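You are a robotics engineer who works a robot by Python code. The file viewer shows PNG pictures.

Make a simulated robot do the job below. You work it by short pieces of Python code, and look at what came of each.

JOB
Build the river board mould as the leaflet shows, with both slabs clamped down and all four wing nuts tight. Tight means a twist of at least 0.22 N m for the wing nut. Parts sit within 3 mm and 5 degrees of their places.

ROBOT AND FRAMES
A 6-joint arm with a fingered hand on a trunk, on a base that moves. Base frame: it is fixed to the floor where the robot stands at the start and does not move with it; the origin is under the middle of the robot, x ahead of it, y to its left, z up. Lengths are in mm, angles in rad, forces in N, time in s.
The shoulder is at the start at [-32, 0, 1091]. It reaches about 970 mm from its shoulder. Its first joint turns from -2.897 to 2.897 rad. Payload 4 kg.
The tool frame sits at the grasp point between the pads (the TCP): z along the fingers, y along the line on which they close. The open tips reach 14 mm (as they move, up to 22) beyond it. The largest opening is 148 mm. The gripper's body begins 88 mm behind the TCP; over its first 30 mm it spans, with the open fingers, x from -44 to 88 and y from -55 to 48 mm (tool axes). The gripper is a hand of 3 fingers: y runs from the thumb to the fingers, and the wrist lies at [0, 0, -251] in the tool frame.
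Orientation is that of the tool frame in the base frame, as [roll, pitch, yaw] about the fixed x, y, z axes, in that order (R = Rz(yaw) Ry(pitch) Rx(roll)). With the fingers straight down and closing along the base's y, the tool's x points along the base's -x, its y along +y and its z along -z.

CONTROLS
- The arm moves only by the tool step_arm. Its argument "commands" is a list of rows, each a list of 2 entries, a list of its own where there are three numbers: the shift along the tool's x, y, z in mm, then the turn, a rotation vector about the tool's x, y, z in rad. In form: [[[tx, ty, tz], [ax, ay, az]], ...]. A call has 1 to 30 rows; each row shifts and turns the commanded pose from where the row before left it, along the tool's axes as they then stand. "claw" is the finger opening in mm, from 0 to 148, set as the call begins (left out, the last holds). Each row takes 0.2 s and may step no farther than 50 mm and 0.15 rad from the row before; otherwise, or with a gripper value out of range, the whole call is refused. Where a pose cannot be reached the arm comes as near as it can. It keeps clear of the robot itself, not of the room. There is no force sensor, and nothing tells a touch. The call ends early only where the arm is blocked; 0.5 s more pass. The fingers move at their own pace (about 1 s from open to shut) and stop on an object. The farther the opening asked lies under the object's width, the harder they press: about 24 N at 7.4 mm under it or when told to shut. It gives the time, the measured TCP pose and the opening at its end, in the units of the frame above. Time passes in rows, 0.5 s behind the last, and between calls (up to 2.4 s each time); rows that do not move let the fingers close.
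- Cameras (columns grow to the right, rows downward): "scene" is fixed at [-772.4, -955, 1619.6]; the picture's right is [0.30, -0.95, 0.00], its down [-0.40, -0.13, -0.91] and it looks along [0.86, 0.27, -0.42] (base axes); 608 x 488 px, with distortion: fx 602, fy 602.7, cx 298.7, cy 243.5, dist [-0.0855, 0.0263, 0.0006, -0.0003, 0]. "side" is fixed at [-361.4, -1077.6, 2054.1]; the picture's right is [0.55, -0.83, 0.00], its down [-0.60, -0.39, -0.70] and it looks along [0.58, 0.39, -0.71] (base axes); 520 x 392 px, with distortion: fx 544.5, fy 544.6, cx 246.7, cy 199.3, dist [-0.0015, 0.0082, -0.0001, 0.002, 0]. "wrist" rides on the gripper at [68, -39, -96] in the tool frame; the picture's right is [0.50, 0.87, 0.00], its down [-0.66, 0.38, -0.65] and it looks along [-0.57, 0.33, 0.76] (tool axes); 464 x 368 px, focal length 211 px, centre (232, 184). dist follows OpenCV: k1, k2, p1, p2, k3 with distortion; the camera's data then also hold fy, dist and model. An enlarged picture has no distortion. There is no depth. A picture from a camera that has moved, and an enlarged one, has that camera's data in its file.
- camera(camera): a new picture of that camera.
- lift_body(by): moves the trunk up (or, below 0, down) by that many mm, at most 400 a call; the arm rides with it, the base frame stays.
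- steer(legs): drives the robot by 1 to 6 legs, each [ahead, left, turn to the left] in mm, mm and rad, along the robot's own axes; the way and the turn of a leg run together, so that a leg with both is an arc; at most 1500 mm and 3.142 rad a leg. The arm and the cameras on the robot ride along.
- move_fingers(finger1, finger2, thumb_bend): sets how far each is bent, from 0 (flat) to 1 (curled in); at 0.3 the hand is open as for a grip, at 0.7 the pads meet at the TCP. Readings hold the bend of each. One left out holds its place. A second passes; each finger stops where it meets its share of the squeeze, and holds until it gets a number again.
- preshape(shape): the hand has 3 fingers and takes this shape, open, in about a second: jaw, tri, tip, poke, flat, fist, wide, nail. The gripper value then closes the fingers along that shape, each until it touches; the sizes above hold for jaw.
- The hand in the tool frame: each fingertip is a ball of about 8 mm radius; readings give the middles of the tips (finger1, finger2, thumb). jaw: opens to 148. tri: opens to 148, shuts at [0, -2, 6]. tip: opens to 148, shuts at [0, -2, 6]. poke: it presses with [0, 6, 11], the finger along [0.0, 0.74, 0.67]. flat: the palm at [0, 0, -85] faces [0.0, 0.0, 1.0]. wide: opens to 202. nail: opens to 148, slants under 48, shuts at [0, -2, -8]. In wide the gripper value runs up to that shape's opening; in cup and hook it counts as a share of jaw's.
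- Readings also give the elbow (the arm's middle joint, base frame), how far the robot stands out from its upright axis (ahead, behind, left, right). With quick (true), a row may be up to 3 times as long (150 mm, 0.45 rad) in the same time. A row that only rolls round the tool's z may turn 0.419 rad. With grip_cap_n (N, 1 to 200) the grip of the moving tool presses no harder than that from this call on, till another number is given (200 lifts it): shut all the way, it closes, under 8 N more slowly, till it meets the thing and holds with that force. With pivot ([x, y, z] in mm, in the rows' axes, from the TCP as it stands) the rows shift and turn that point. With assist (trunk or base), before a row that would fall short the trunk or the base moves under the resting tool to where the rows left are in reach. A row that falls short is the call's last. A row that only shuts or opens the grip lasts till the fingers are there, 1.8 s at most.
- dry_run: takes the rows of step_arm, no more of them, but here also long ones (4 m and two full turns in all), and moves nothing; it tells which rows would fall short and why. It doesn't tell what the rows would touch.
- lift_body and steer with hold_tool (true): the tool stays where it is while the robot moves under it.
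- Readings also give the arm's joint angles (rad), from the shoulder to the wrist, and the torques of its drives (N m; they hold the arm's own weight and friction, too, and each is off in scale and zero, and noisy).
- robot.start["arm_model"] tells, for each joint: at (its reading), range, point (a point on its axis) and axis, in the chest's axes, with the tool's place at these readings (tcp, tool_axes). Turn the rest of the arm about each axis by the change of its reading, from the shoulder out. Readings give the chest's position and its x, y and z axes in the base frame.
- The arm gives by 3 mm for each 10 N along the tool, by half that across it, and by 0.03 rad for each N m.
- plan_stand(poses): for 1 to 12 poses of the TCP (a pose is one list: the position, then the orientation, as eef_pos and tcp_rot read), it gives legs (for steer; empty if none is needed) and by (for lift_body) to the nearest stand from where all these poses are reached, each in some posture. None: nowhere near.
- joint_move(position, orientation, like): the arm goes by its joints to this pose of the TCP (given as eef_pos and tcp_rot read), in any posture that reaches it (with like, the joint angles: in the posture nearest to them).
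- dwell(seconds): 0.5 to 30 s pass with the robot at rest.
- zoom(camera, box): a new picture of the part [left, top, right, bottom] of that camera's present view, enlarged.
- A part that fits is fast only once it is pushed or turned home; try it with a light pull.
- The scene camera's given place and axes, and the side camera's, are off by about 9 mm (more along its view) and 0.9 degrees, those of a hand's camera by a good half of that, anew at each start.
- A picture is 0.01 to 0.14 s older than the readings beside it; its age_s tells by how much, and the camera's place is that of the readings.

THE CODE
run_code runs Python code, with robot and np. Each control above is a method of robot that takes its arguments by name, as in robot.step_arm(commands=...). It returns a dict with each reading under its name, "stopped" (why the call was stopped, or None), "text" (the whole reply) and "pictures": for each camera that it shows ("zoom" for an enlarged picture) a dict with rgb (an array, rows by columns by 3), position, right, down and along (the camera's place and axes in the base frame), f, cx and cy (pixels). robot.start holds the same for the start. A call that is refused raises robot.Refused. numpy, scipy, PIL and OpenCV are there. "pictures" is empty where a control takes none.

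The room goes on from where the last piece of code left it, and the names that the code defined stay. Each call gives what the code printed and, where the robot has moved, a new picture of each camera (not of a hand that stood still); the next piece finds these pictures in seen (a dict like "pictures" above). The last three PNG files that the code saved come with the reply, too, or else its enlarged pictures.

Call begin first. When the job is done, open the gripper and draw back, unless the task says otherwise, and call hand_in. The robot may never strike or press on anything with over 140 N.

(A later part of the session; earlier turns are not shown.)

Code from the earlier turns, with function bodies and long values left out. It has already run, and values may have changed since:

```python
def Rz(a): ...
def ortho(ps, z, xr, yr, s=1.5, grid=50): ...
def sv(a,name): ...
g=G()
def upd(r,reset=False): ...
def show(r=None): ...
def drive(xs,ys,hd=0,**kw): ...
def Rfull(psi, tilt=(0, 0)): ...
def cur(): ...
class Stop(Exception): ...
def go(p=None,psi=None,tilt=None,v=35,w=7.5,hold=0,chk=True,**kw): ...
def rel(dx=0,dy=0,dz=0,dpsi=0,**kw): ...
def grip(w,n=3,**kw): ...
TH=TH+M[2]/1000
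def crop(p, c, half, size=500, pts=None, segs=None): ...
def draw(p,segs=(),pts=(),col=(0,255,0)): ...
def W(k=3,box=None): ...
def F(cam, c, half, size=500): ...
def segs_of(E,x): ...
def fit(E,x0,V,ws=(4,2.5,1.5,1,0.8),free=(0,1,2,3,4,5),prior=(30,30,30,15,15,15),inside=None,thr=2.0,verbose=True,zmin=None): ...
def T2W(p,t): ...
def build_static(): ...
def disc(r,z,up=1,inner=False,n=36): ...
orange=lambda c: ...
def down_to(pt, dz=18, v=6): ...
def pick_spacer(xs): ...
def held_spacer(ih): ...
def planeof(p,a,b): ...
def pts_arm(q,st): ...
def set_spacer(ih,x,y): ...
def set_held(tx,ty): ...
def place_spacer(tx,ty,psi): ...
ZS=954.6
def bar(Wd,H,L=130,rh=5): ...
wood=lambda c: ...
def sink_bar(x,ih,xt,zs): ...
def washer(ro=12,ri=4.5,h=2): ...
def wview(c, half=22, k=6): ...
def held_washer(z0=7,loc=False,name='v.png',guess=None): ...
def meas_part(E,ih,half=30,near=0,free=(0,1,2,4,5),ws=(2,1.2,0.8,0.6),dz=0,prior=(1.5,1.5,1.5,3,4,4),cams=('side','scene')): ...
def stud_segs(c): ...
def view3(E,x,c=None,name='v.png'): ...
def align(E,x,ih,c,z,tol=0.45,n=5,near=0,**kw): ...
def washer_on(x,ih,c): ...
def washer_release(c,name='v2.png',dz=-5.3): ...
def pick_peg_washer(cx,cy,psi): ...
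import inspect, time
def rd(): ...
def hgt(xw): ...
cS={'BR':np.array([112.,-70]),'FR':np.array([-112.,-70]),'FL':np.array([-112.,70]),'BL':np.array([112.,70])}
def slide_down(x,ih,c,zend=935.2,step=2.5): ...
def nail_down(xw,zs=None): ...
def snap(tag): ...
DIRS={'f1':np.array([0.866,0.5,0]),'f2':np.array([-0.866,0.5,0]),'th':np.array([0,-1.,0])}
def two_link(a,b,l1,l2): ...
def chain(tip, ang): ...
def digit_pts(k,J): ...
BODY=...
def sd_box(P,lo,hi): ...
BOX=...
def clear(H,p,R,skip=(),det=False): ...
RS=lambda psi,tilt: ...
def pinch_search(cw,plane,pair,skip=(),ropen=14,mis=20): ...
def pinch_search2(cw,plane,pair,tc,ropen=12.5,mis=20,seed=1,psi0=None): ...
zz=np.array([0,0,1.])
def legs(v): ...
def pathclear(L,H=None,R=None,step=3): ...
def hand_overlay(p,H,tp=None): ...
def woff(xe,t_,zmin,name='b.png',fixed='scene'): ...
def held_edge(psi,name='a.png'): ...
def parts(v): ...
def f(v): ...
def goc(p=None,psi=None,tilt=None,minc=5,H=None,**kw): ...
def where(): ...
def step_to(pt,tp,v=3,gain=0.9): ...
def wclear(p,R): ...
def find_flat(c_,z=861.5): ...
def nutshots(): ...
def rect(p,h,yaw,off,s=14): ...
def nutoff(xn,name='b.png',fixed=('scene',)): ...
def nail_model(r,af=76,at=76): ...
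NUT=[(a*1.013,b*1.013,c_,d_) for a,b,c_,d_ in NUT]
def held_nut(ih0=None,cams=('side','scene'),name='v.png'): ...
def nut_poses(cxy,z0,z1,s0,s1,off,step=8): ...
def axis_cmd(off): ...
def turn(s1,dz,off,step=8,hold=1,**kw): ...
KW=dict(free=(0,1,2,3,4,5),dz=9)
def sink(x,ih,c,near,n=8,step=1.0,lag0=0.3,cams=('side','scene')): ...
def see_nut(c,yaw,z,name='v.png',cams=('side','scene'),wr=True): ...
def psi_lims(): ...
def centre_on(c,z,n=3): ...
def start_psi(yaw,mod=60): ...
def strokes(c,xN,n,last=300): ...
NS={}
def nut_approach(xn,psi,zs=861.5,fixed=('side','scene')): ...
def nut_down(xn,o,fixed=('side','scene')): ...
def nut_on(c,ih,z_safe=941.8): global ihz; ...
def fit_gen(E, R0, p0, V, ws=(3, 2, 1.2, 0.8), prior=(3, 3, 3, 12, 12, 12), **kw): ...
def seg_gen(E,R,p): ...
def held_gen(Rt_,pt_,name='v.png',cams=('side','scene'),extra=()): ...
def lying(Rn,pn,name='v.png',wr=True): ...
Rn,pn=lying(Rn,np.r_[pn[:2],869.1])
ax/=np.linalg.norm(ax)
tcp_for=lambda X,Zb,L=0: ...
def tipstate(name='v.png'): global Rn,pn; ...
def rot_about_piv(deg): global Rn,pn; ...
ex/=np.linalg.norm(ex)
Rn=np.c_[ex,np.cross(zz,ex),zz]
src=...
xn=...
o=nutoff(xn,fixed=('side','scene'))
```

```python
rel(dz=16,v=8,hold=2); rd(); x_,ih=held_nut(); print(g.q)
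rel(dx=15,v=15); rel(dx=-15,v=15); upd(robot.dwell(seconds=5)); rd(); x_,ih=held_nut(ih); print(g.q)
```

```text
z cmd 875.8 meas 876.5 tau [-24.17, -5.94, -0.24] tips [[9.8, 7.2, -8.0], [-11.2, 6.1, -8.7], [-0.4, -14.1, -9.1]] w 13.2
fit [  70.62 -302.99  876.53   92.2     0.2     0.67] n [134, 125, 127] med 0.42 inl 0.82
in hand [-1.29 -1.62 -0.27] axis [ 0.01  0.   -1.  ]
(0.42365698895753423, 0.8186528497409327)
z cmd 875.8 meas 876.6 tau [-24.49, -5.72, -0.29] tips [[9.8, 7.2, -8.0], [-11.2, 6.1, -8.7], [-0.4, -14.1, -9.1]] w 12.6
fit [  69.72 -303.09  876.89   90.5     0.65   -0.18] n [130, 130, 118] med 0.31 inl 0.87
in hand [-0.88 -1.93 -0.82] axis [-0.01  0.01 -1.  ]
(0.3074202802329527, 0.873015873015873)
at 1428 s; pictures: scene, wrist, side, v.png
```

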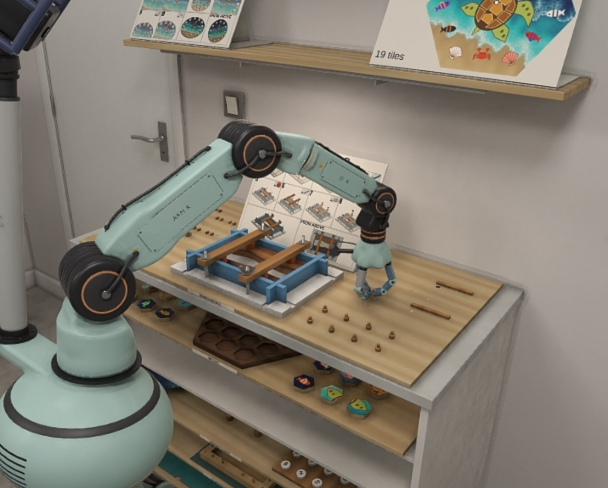

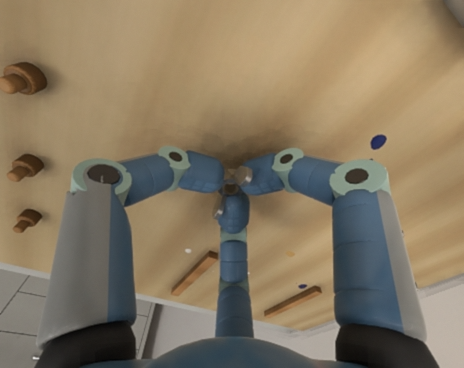

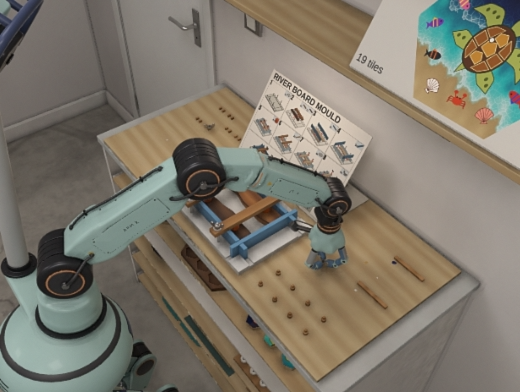

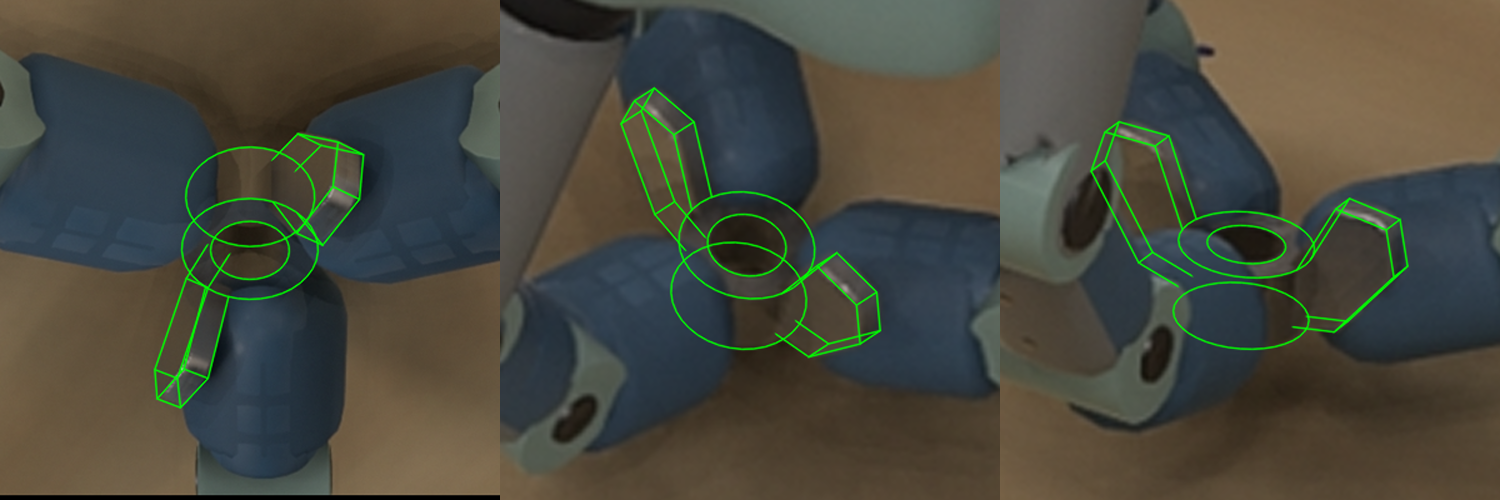

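```python
x_,ih=held_nut(ih,name='n.png'); rel(dz=861.7-x_[2],v=3,hold=2); rd()
grip(26,5); rd()
xn=np.r_[x_[:2],861.5,x_[3],0,0]; o=nutoff(xn,fixed=()); t0=g.st['joint torques'][1]
rel(dz=min(0,o[2])-2.6,v=0.8,hold=1); rd()
grip(0,6,grip_cap_n=6); rd()
rel(dz=16,v=4,hold=2); rd(); x_,ih=held_nut(); print(g.q)
```

```text
fit [  69.63 -303.01  876.98   90.53    0.96   -0.38] n [134, 130, 128] med 0.36 inl 0.83
in hand [-0.79 -2.01 -0.91] axis [-0.01  0.01 -1.  ]
z cmd 860.5 meas 861.1 tau [-24.44, -4.87, -0.26] tips [[10.5, 7.0, -7.9], [-11.1, 6.4, -8.2], [-0.4, -14.1, -9.1]] w 12.3
z cmd 860.5 meas 861.2 tau [-24.12, -5.33, -0.17] tips [[17.3, 10.0, -7.9], [-17.0, 10.3, -8.3], [0.0, -21.3, -7.5]] w 24.0
fit [  69.45 -303.18  861.72   92.77    0.      0.  ] n [149] med 0.23 inl 0.90
nut from tcp [-2.08 -0.64  0.49] yaw-psi 90.9
z cmd 857.9 meas 860.9 tau [-20.31, -3.67, -0.24] tips [[17.2, 10.6, -8.3], [-18.3, 9.4, -8.3], [0.0, -21.3, -7.5]] w 26.7
z cmd 857.9 meas 859.6 tau [-21.56, -4.49, -0.4] tips [[11.7, 7.3, -10.2], [-10.3, 6.9, -9.1], [0.1, -14.3, -9.0]] w 15.1
z cmd 873.9 meas 873.3 tau [-24.06, -5.99, -0.26] tips [[11.7, 7.3, -10.2], [-10.3, 6.9, -9.1], [0.1, -14.3, -9.0]] w 14.4
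fit [  71.19 -302.8   875.47   92.2    -0.44   -0.81] n [139, 122, 130] med 0.42 inl 0.85
in hand [-0.31 -1.36 -1.24] axis [-0.02 -0.01 -1.  ]
(0.4240222923404993, 0.8516624040920716)
at 1436 s; pictures: scene, wrist, side, n.png, b.png, v.png
```

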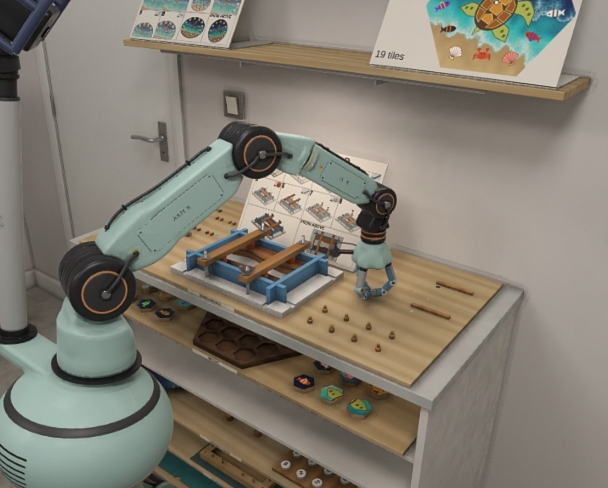

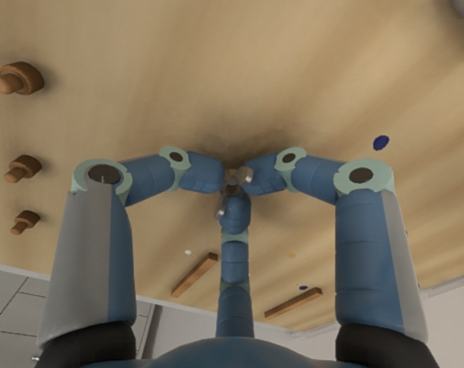

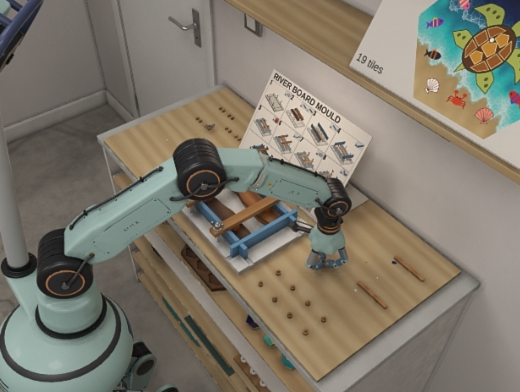

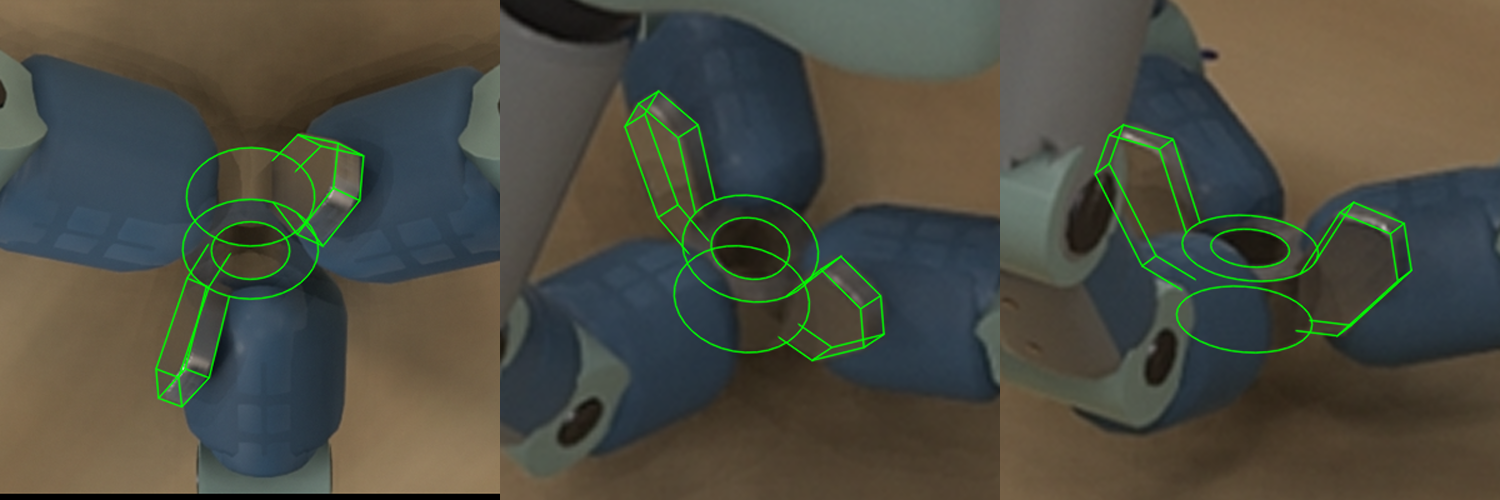

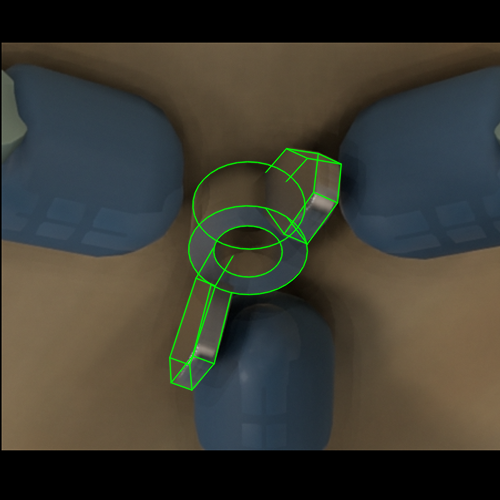

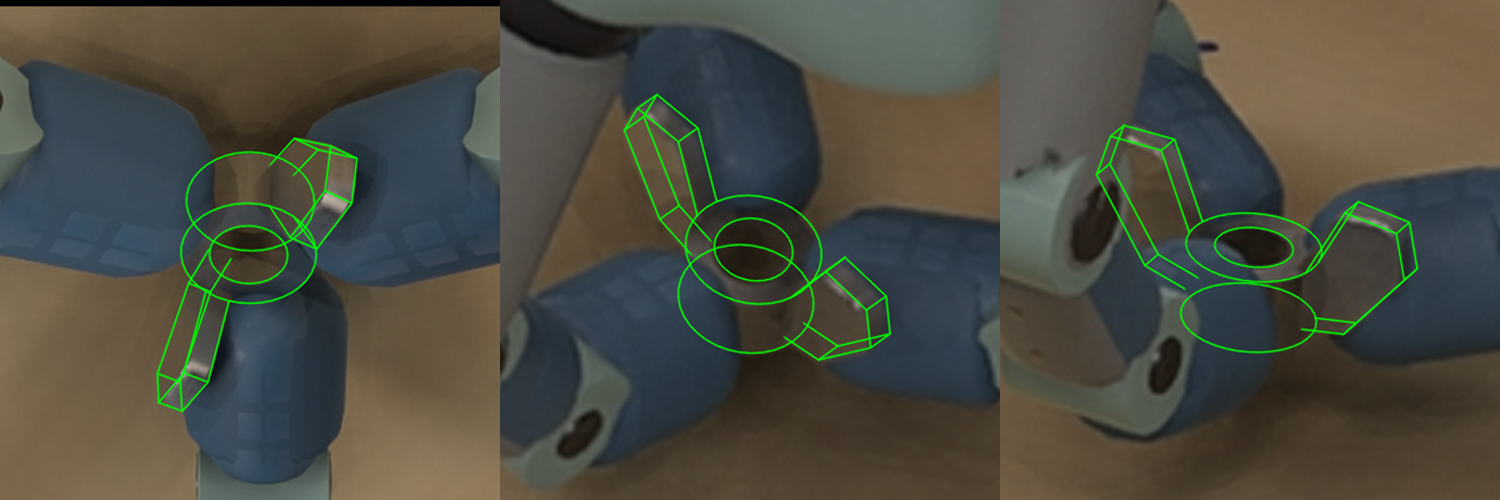

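```python
def nut_over(c,ih):
    o=Rz(TH).T@Rfull(-11)@np.r_[ih[0][:2],0]
    go([None,None,985],v=12); go([c[0]-o[0],c[1]-o[1],985],-11,v=14); down_to([c[0]-o[0],c[1]-o[1],ZS+11],dz=8,v=4)
    x,ih=meas_part(NUT,ih,near=80,**KW); print('ih',ih[0],'tilt',x[4:],g.q,'w',g.st['width']); view3(NUT,x,c); return x,ih
c=cS['BR']; x,ih=nut_over(c,ih)
```

```text
down [113.79 -70.57 966.44] err [ 0.4  -0.61  0.84]
fit [111.54 -69.35 966.99  76.34  -0.48  -0.13] n [144, 151, 138] med 0.37 inl 0.86
ih [ 0.95 -1.93 -1.49] tilt [-0.48 -0.13] (0.37094761997737746, 0.8614318706697459) w 13.8
at 1444 s; pictures: scene, wrist, side, v.png
```

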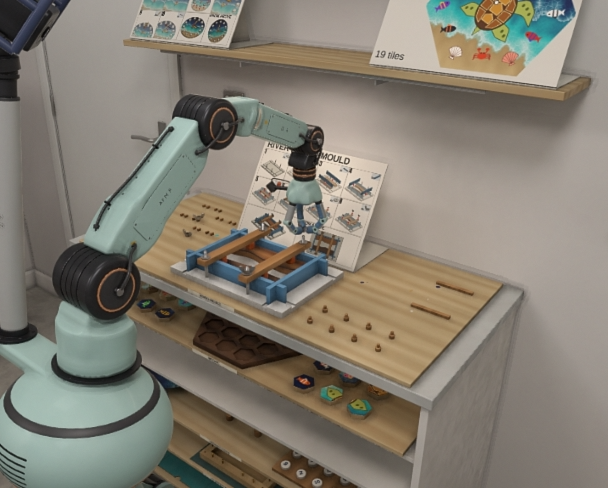

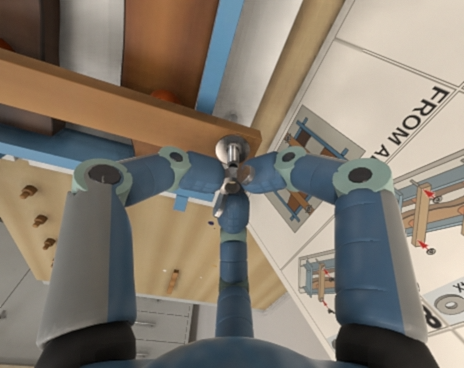

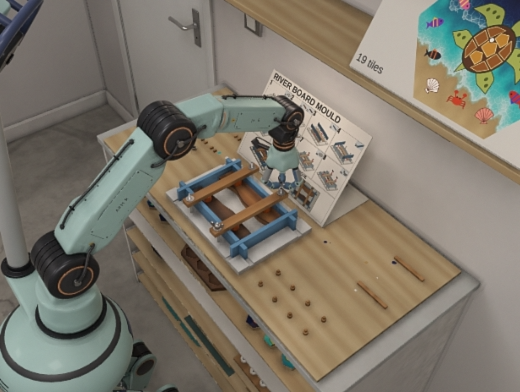

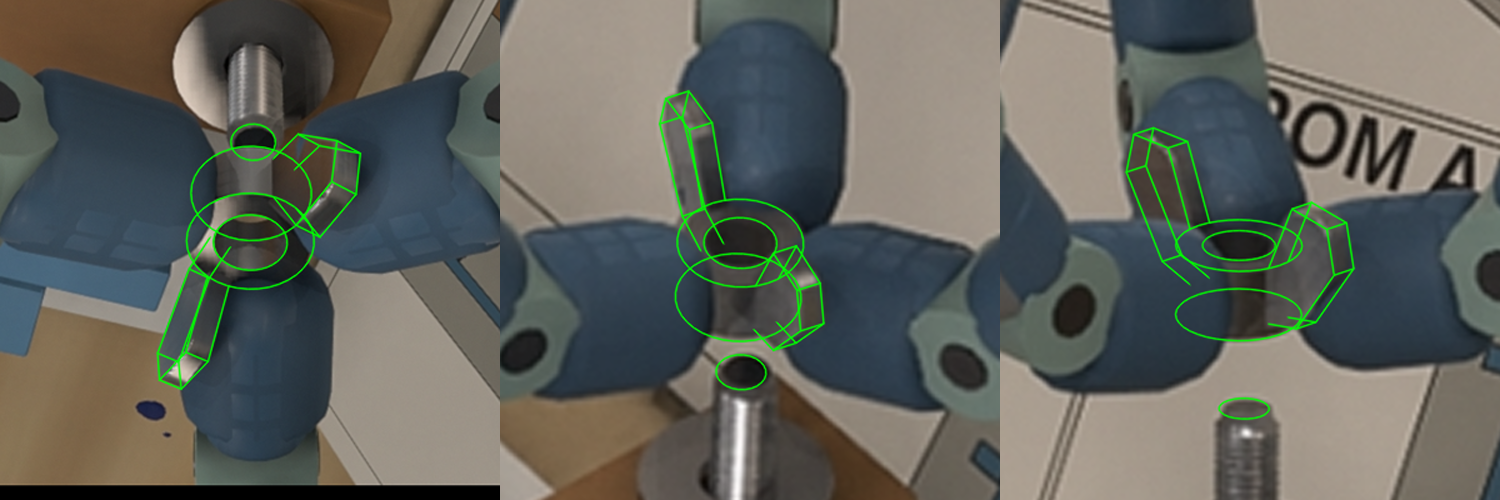

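```python
def good(x): 
    if g.q[1]<0.74 or abs(x[4:]).max()>5: view3(NUT,x,None); raise Stop('nut fit poor or tilted %s %s'%(g.q,x))
def nut_slide(c,x,ih):
    for k in range(6):
        e=c-x[:2]; good(x)
        if np.hypot(*e)<0.42 and abs(x[2]-ZS-1.8)<1.2: break
        rel(0.65*e[0],0.65*e[1],0.85*(ZS+1.8-x[2]),v=2.5,hold=1); x,ih=meas_part(NUT,ih,near=80,**KW)
    lag0=cur()[0][2]-x[2]; T0=np.array(g.st['joint torques'])
    for k in range(16):
        e=c-x[:2]; good(x); step=1.5 if x[2]>951 else (2.5 if x[2]>944.5 else 1.0)
        rel(0.4*e[0],0.4*e[1],-step,v=1.3,hold=1); x,ih=meas_part(NUT,ih,near=80,**KW); lag=cur()[0][2]-x[2]-lag0; dT=np.array(g.st['joint torques'])-T0
        print('   z %.1f lag %.1f'%(x[2],lag),'ih',ih[0],'dT',dT[[0,1,3,4,5]])
        if lag<-1.5 or dT[3]>1.6 or abs(dT[5])>1.0 or abs(dT[4])>1.0 or x[2]<939: break
    view3(NUT,x,c); return x,ih
x,ih=nut_slide(c,x,ih)
```

```text
fit [112.82 -69.26 957.91  78.37  -0.73  -1.72] n [141, 139, 137] med 0.37 inl 0.84
fit [112.18 -69.55 956.66  78.62  -0.94  -2.  ] n [148, 142, 139] med 0.34 inl 0.81
fit [112.12 -69.54 956.69  78.52  -0.78  -1.83] n [148, 139, 135] med 0.33 inl 0.82
fit [112.1  -69.62 955.68  78.59  -0.78  -1.77] n [146, 141, 141] med 0.28 inl 0.85
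fit [111.06 -70.14 954.71  78.72   0.46  -1.88] n [145, 141, 138] med 0.37 inl 0.84
   z 954.7 lag -0.5 ih [ 1.02 -1.77 -1.41] dT [-0.13  0.17 -0.23 -0.02  0.05]
fit [111.68 -70.41 952.96  78.92  -0.12  -1.96] n [145, 143, 133] med 0.35 inl 0.84
   z 953.0 lag -0.3 ih [ 1.79 -2.05 -2.41] dT [ 0.28  0.34  0.2  -0.1  -0.01]
fit [111.86 -70.36 950.93  75.84  -0.34  -1.64] n [144, 135, 139] med 0.39 inl 0.83
   z 950.9 lag 0.2 ih [ 0.98 -1.8  -1.52] dT [ 0.25  0.47  0.27 -0.1   0.04]
fit [111.97 -70.38 949.2   75.7   -0.36  -1.46] n [145, 138, 137] med 0.35 inl 0.85
   z 949.2 lag -0.5 ih [ 0.75 -1.68 -1.26] dT [ 0.15  0.46  0.21 -0.07  0.1 ]
fit [111.97 -70.16 946.13  75.52   0.03  -1.28] n [149, 141, 132] med 0.39 inl 0.82
   z 946.1 lag 0.0 ih [ 0.44 -1.61 -0.98] dT [ 0.2  -0.17  0.29 -0.05  0.03]
fit [111.95 -70.35 944.17  75.73  -0.19  -1.22] n [144, 139, 136] med 0.46 inl 0.80
   z 944.2 lag -0.5 ih [ 0.9  -1.84 -1.5 ] dT [ 0.07 -0.12  0.15 -0.03  0.09]
fit [112.11 -70.36 943.    77.11   0.13  -1.32] n [148, 135, 137] med 0.44 inl 0.80
   z 943.0 lag -0.3 ih [ 0.78 -1.59 -1.34] dT [ 0.04 -0.2   0.   -0.01  0.03]
fit [112.31 -69.83 942.19  77.48   0.02  -1.91] n [142, 132, 132] med 0.54 inl 0.81
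   z 942.2 lag -0.5 ih [ 0.75 -1.41 -1.14] dT [ 0.06  0.12  0.13 -0.06  0.05]
fit [112.52 -69.8  940.47  77.46   0.63  -0.41] n [143, 135, 133] med 0.43 inl 0.82
   z 940.5 lag 0.2 ih [ 0.24 -1.09 -0.73] dT [-0.35  0.24  0.13  0.21  0.38]
fit [112.57 -70.01 940.28  77.36   0.34  -0.1 ] n [142, 144, 131] med 0.38 inl 0.82
   z 940.3 lag -0.6 ih [ 0.39 -0.86 -0.94] dT [ 0.29  1.25  1.23 -0.09  0.76]
fit [112.58 -70.05 940.27  77.24   0.3    0.14] n [144, 144, 128] med 0.38 inl 0.82
   z 940.3 lag -1.6 ih [ 0.11 -0.78 -1.05] dT [-0.57  1.78  1.64  0.22  0.63]
at 1454 s; pictures: scene, wrist, side, v.png
```

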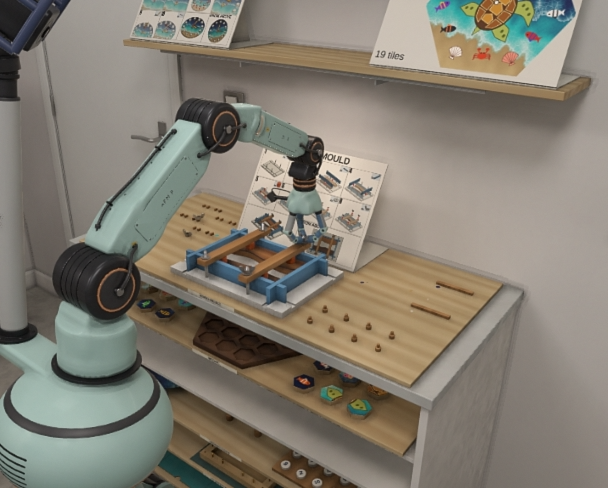

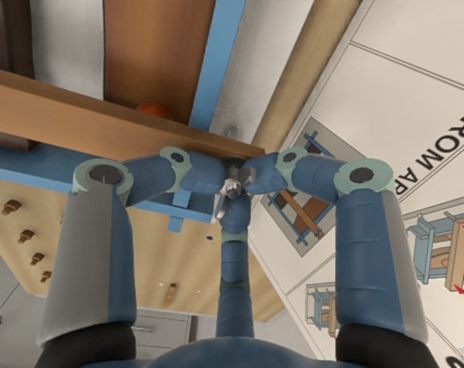

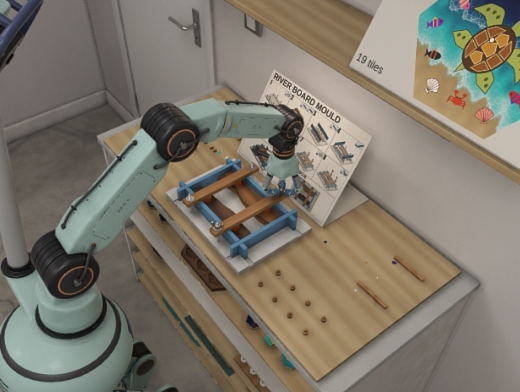

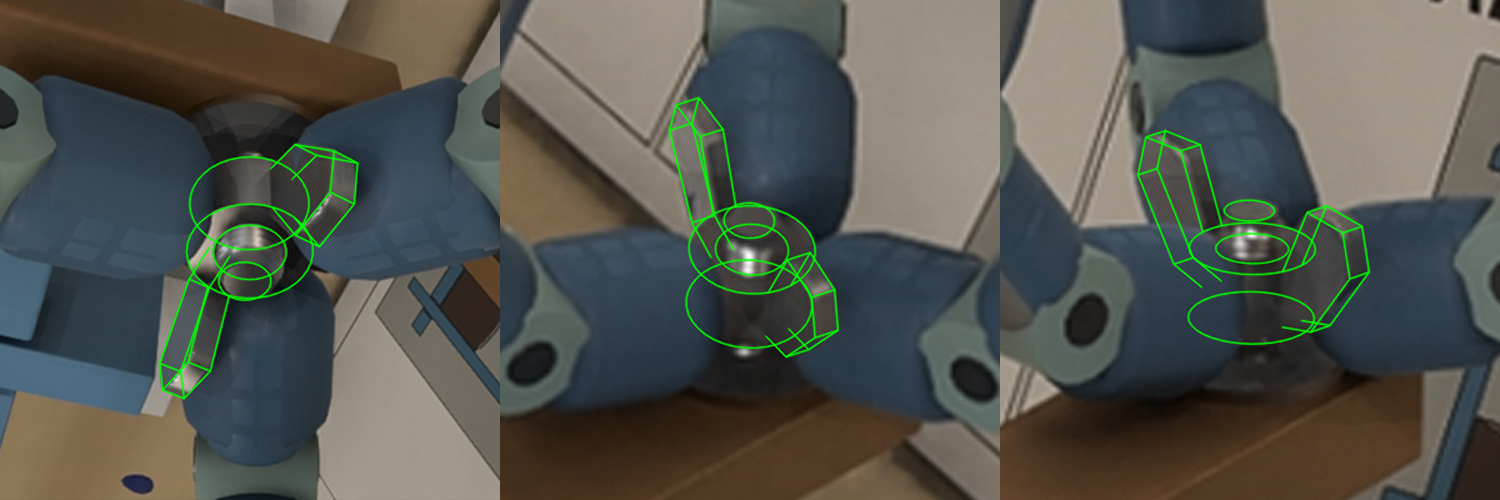

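```python
Hb=np.vstack([nail_model(30),BODY]); Hj=np.vstack([digit_pts(k,chain((31,5.5),45)) for k in DIRS]+[BODY])
print('leaflet clearance',min(clear(Hb,np.array([112,-70,938.]),RS(s,(0,0)),skip=list(BOX)[1:]) for s in range(-180,180,10)),min(clear(Hj,np.array([112,-70,954.]),RS(s,(0,0)),skip=list(BOX)[1:]) for s in range(-180,180,10)))
def start_thread(c,x,ih):
    off=ih[0].copy(); lo,hi=psi_lims(); s0=cur()[1]; s1=max(lo+2,s0-155)
    rel(dz=0.4,hold=0); turn((s0+s1)/2,-0.2,off); print(g.st['joint torques']); turn(s1,-0.2,off); print(g.st['joint torques'])
    rel(dz=1.2,hold=1); grip(46,5,grip_cap_n=10); rel(dz=28,v=7); go([c[0],c[1],None],-11,hold=1)
    return see_nut(c,x[3]+s1-s0+1,x[2]-0.4)
xN=start_thread(c,x,ih)
```

```text
leaflet clearance 31.890650675955925 42.15612773602317
[0.2, -22.27, -0.42, -5.24, 0.01, -0.5, -0.13]
[0.54, -24.03, -0.42, -6.79, -0.07, -1.01, -0.14]
fit [112.39 -70.18 939.98 -71.32  -0.29   0.39] n [126, 143, 157] med 0.33 inl 0.89
at 1467 s; pictures: scene, wrist, side, v.png
```

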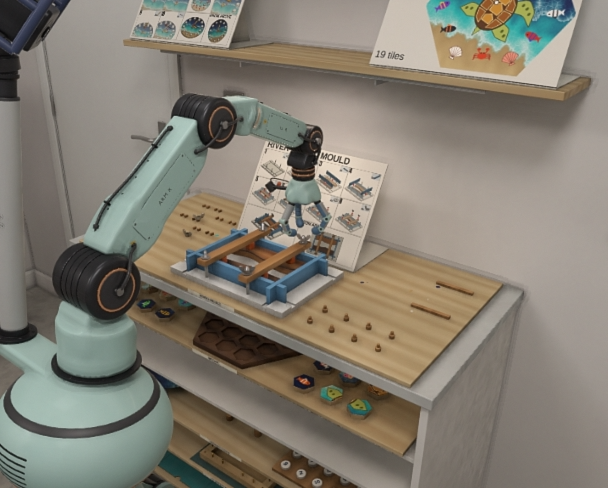

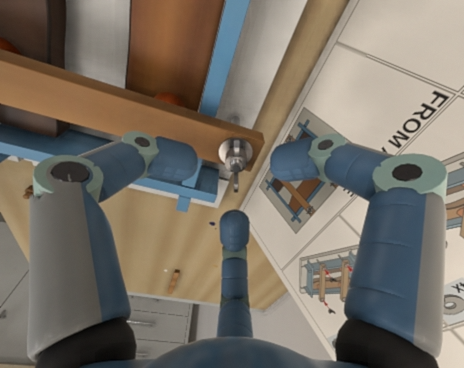

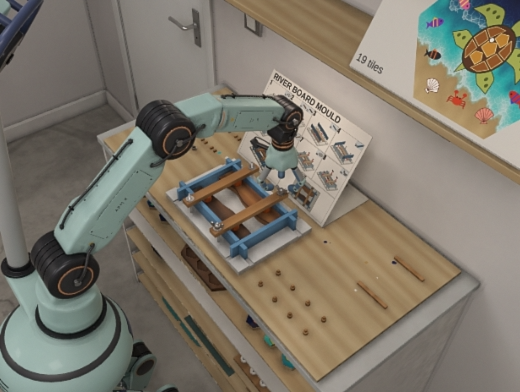

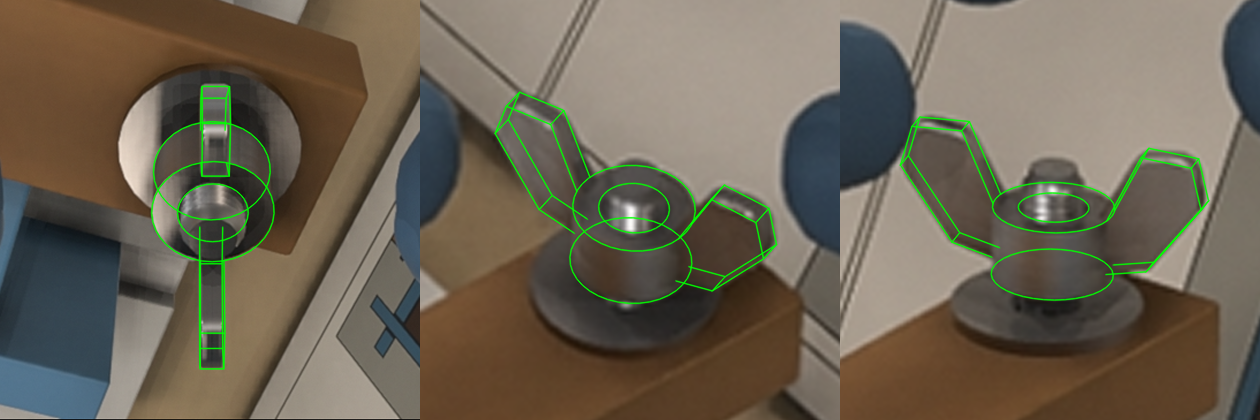

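```python
def to_jaw(c):
    go([None,None,1000],v=15); go([np.clip(c[0],-200,50),c[1],1000]); upd(robot.preshape(shape='jaw')); grip(46,8); go([c[0],c[1],985],hold=1)
to_jaw(c); NS['BR']=strokes(c,xN,3)
```

```text
down [112.8  -70.12 957.88] err [ 0.8  -0.12 -0.1 ]
centred err [ 0.56  0.05 -0.09]
  stroke 0 psi -11 tau7 -0.12 [[17.2, 10.9, 6.3], [-18.0, 10.4, 6.3], [0.3, -19.9, 4.7]]
  stroke 0 psi -161 tau7 -0.08 [[17.2, 10.9, 6.3], [-18.0, 10.4, 6.3], [-0.1, -21.1, 6.0]]
  stroke 1 psi -3 tau7 -0.15 [[18.2, 10.4, 5.8], [-18.7, 10.1, 5.3], [0.2, -21.0, 6.7]]
  stroke 1 psi -153 tau7 -0.1 [[16.9, 10.4, 5.0], [-18.7, 10.1, 5.3], [0.2, -21.0, 6.7]]
  stroke 2 psi 5 tau7 -0.13 [[18.8, 10.4, 5.5], [-17.7, 10.1, 6.2], [0.1, -20.1, 6.0]]
  stroke 2 psi -145 tau7 -0.12 [[18.8, 10.4, 5.5], [-16.9, 10.1, 6.6], [0.1, -20.1, 6.0]]
fit [ 112.46  -70.13  936.88 -947.52    0.17   -0.06] n [148, 153, 160] med 0.38 inl 0.81
turned -876 dz -3.10
at 1513 s; pictures: scene, wrist, side, v.png
```

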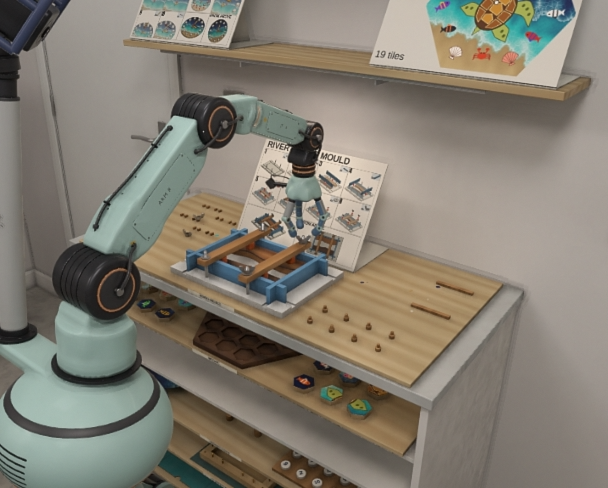

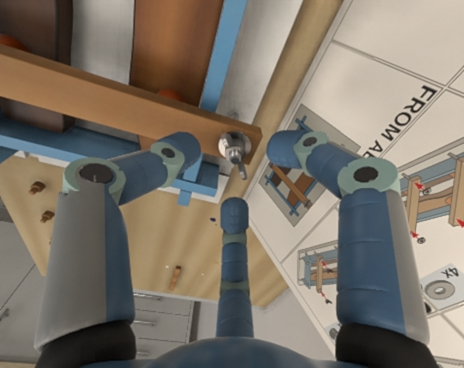

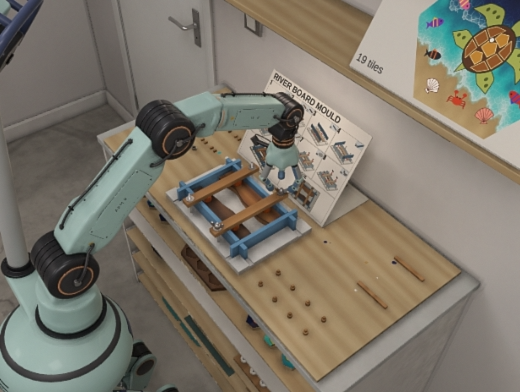

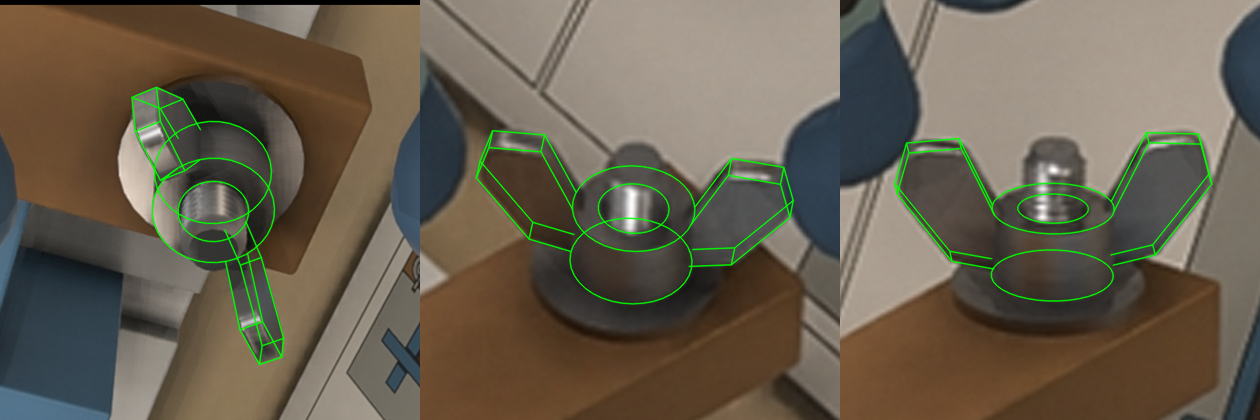

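```python
go([None,None,1005],v=15); go([0,-20,1005],-11); upd(robot.preshape(shape='nail')); grip(44,8)
drive(-470,210,0)
go([60,325,1005],0); go([60,325,920],v=20,hold=2); show()
c2=[60,325,871]; c1=[159,379,878]
wa=W(3); a2=wview(c2,28); a1=wview(c1,28)
go([150,372,925],60,hold=2); wb=W(3); b1=wview(c1,28); b2=wview(c2,28)
S2=[F(k,c2,28,450) for k in('side','scene')]; S1=[F(k,c1,28,450) for k in('side','scene')]
sv(np.vstack([np.hstack([crop(a2,c2,28,450)['rgb'],crop(b2,c2,28,450)['rgb']]+[p['rgb'] for p in S2]),np.hstack([crop(a1,c1,28,450)['rgb'],crop(b1,c1,28,450)['rgb']]+[p['rgb'] for p in S1])]),'a.png')
sv(np.hstack([ortho([w_],868.5,(0,260),(240,470),s=3,grid=20) for w_ in(wa,wb)]),'b.png')
```

```text
base [-469.82  202.11    0.24] None [541.0, 298.0, 361.0, 260.0]
t 1526.3 S [ 60.8  326.22 921.4 ] psi 0.0 tilt [-0.15  0.06] dcmd [0.8  1.22 1.4 ] w 42.8 stop None
   q [-0.229, 0.567, 0.0, 1.466, -0.045, 0.955, 0.25] tau [-0.79, -22.39, -0.33, -5.3, -0.01, -0.41, -0.11] tips [[26.3, 15.0, -8.0], [-25.5, 14.9, -8.0], [-0.3, -30.0, -8.5]]
at 1528 s; pictures: scene, wrist, side, a.png, b.png
```

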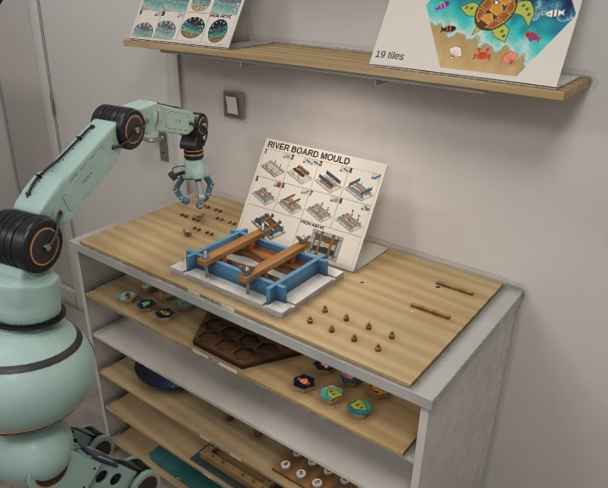

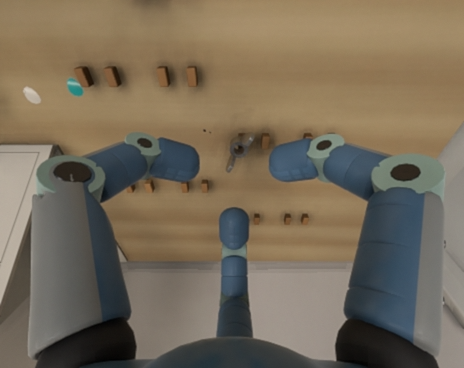

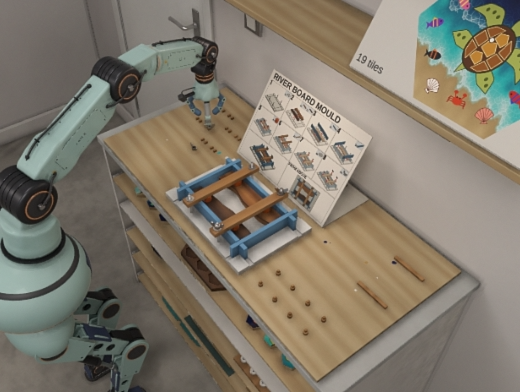

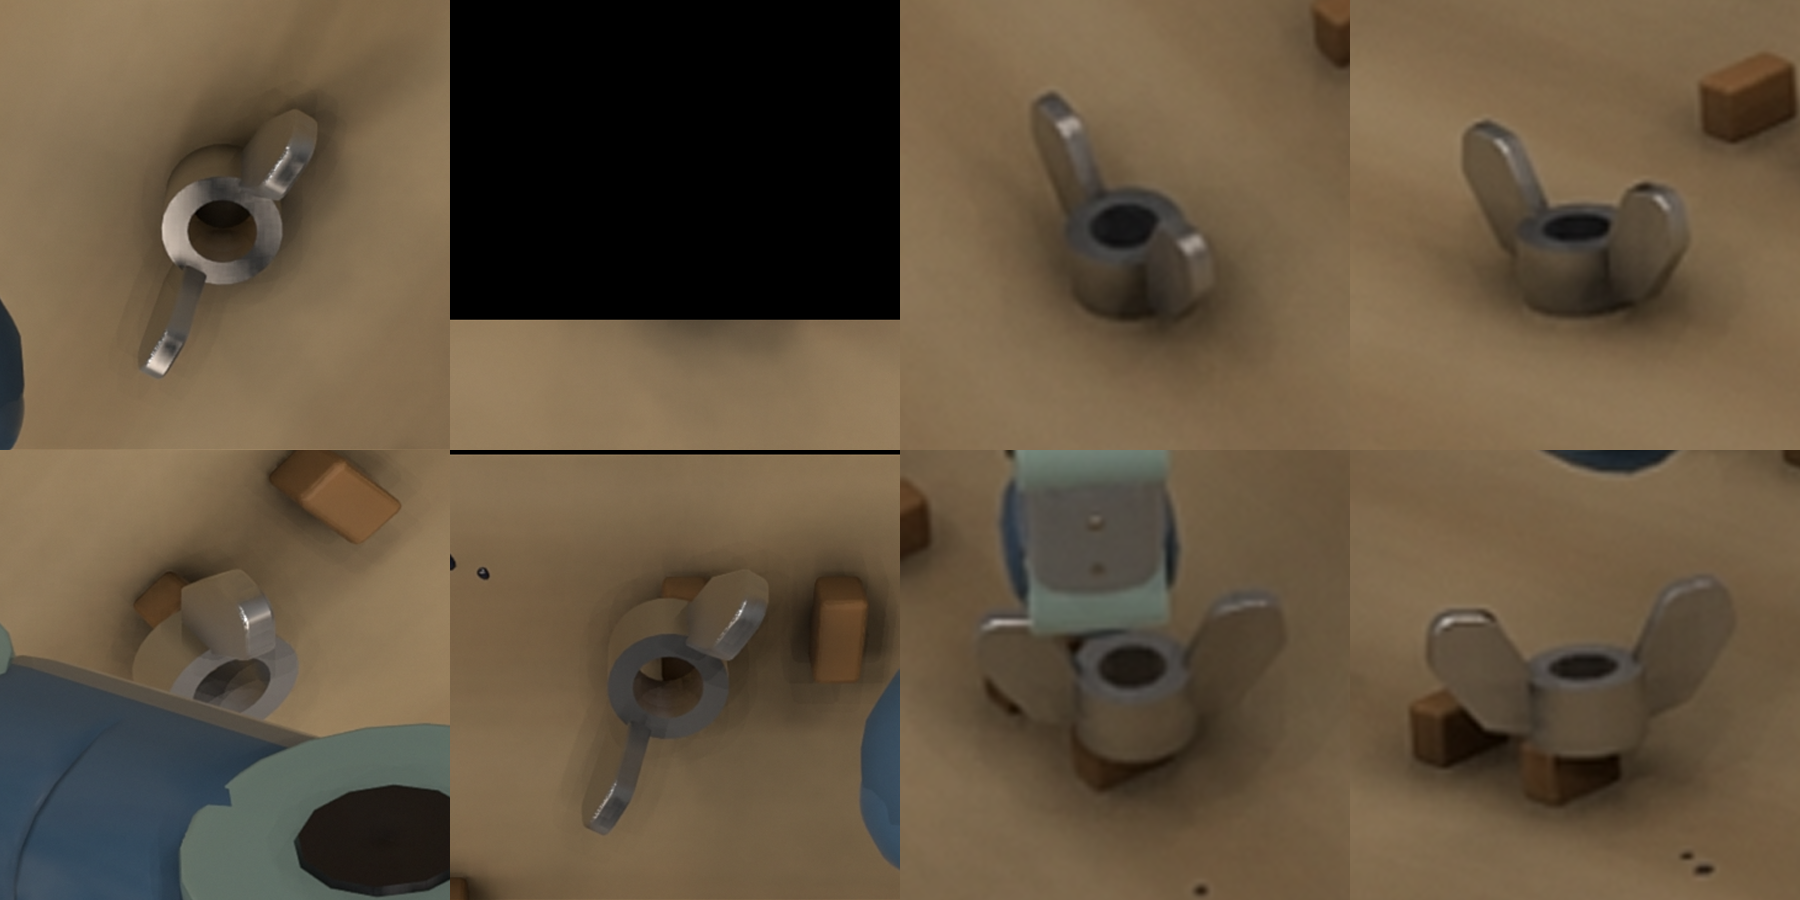

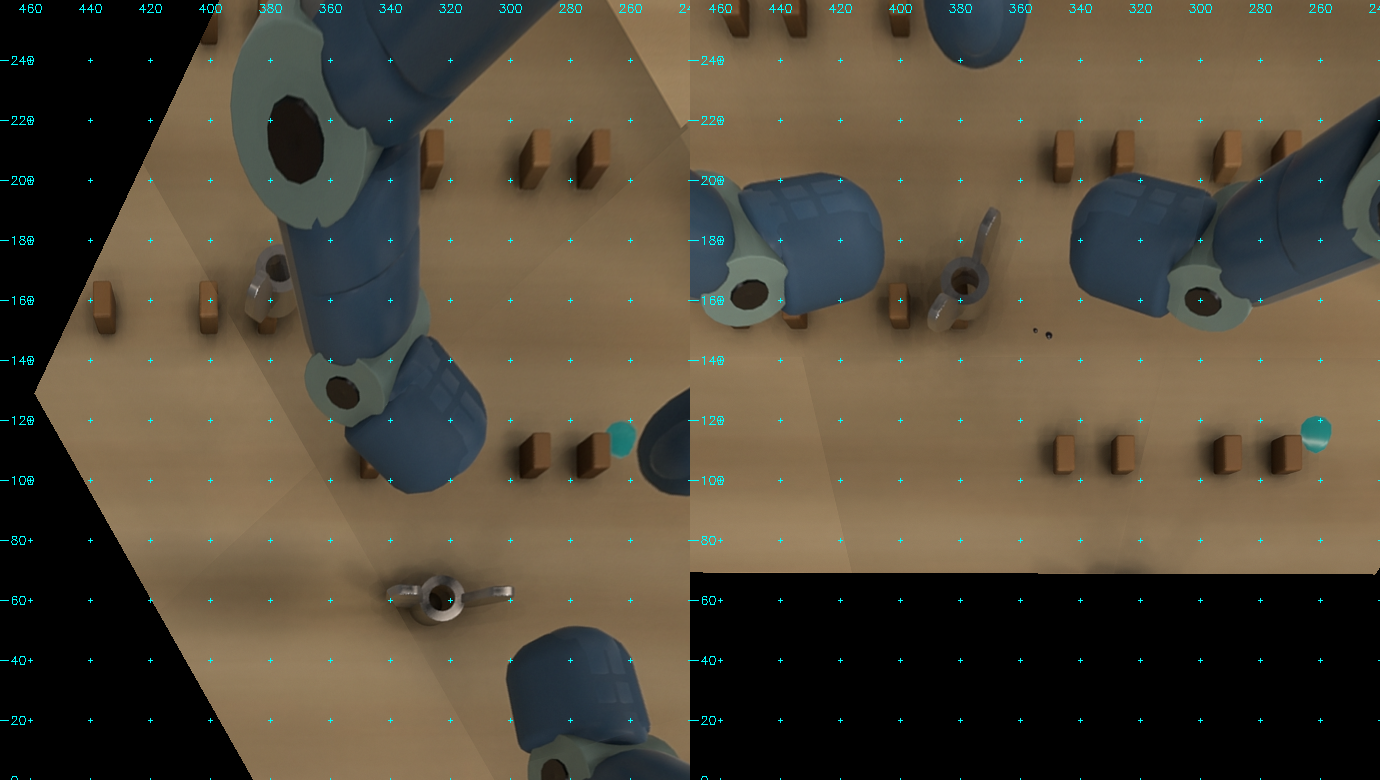

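```python
x2=fit(NUT,[60.4,323.5,861.5,90,0,0],[a2]+S2,ws=(2.5,1.5,1,0.7),free=(0,1,2,3))
x1=fit(NUT,[159.5,378.5,868.5,-28,0,0],[b1]+S1,ws=(2.5,1.5,1,0.7))
sv(np.vstack([np.hstack([draw(p,segs_of(NUT,x_)) for p in V_]) for V_,x_ in(([crop(a2,c2,28,450)]+S2,x2),([crop(b1,c1,28,450)]+S1,x1))]),'a.png')
for i,(bx,by) in enumerate([(a,b) for a in(109,211) for b in(270,290,325,345)]+[(a,b) for a in(160,262) for b in(400.5,435.5,455.5)]): BOX['blk%d'%i]=([bx-6.5,by-3,860],[bx+6.5,by+3,869])
for psi in(x2[3]-90,x2[3]+90): print('nut2',psi,clear(nail_model(30),np.r_[x2[:2],861.5],RS(psi,(0,0)),(),True))
for psi in(x1[3]-90,x1[3]+90): print('nut1',psi,[clear(nail_model(r_),np.r_[x1[:2],x1[2]-2],RS(psi,(0,0)),(),True) for r_ in(30,22,14)])
```

```text
fit [ 60.03 324.2  862.07  89.32   0.     0.  ] n [151, 143, 156] med 0.54 inl 0.81
fit [160.07 378.14 870.05 -30.58  -0.39  -0.43] n [151, 141, 150] med 0.40 inl 0.84
nut2 -0.6838616130509934 {'board': np.float64(-0.3), 'blk0': np.float64(8.3), 'blk1': np.float64(8.1), 'blk3': np.float64(14.0)}
nut2 179.316138386949 {'board': np.float64(-0.3), 'blk2': np.float64(-4.6), 'blk3': np.float64(7.4)}
nut1 -120.58351366826133 [{'board': np.float64(6.2), 'blk6': np.float64(11.5), 'blk7': np.float64(11.5), 'blk8': np.float64(1.8), 'blk9': np.float64(12.4)}, {'board': np.float64(6.2), 'blk7': np.float64(13.3), 'blk8': np.float64(-0.6), 'blk9': np.float64(13.4)}, {'board': np.float64(6.2), 'blk8': np.float64(0.4)}]
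nut1 59.41648633173866 [{'board': np.float64(6.2), 'blk2': np.float64(11.4), 'blk3': np.float64(10.7), 'blk8': np.float64(1.4), 'blk9': np.float64(11.3)}, {'board': np.float64(6.2), 'blk3': np.float64(12.8), 'blk8': np.float64(-0.8), 'blk9': np.float64(12.5)}, {'board': np.float64(6.2), 'blk8': np.float64(0.3)}]
at 1528 s; pictures: a.png
```

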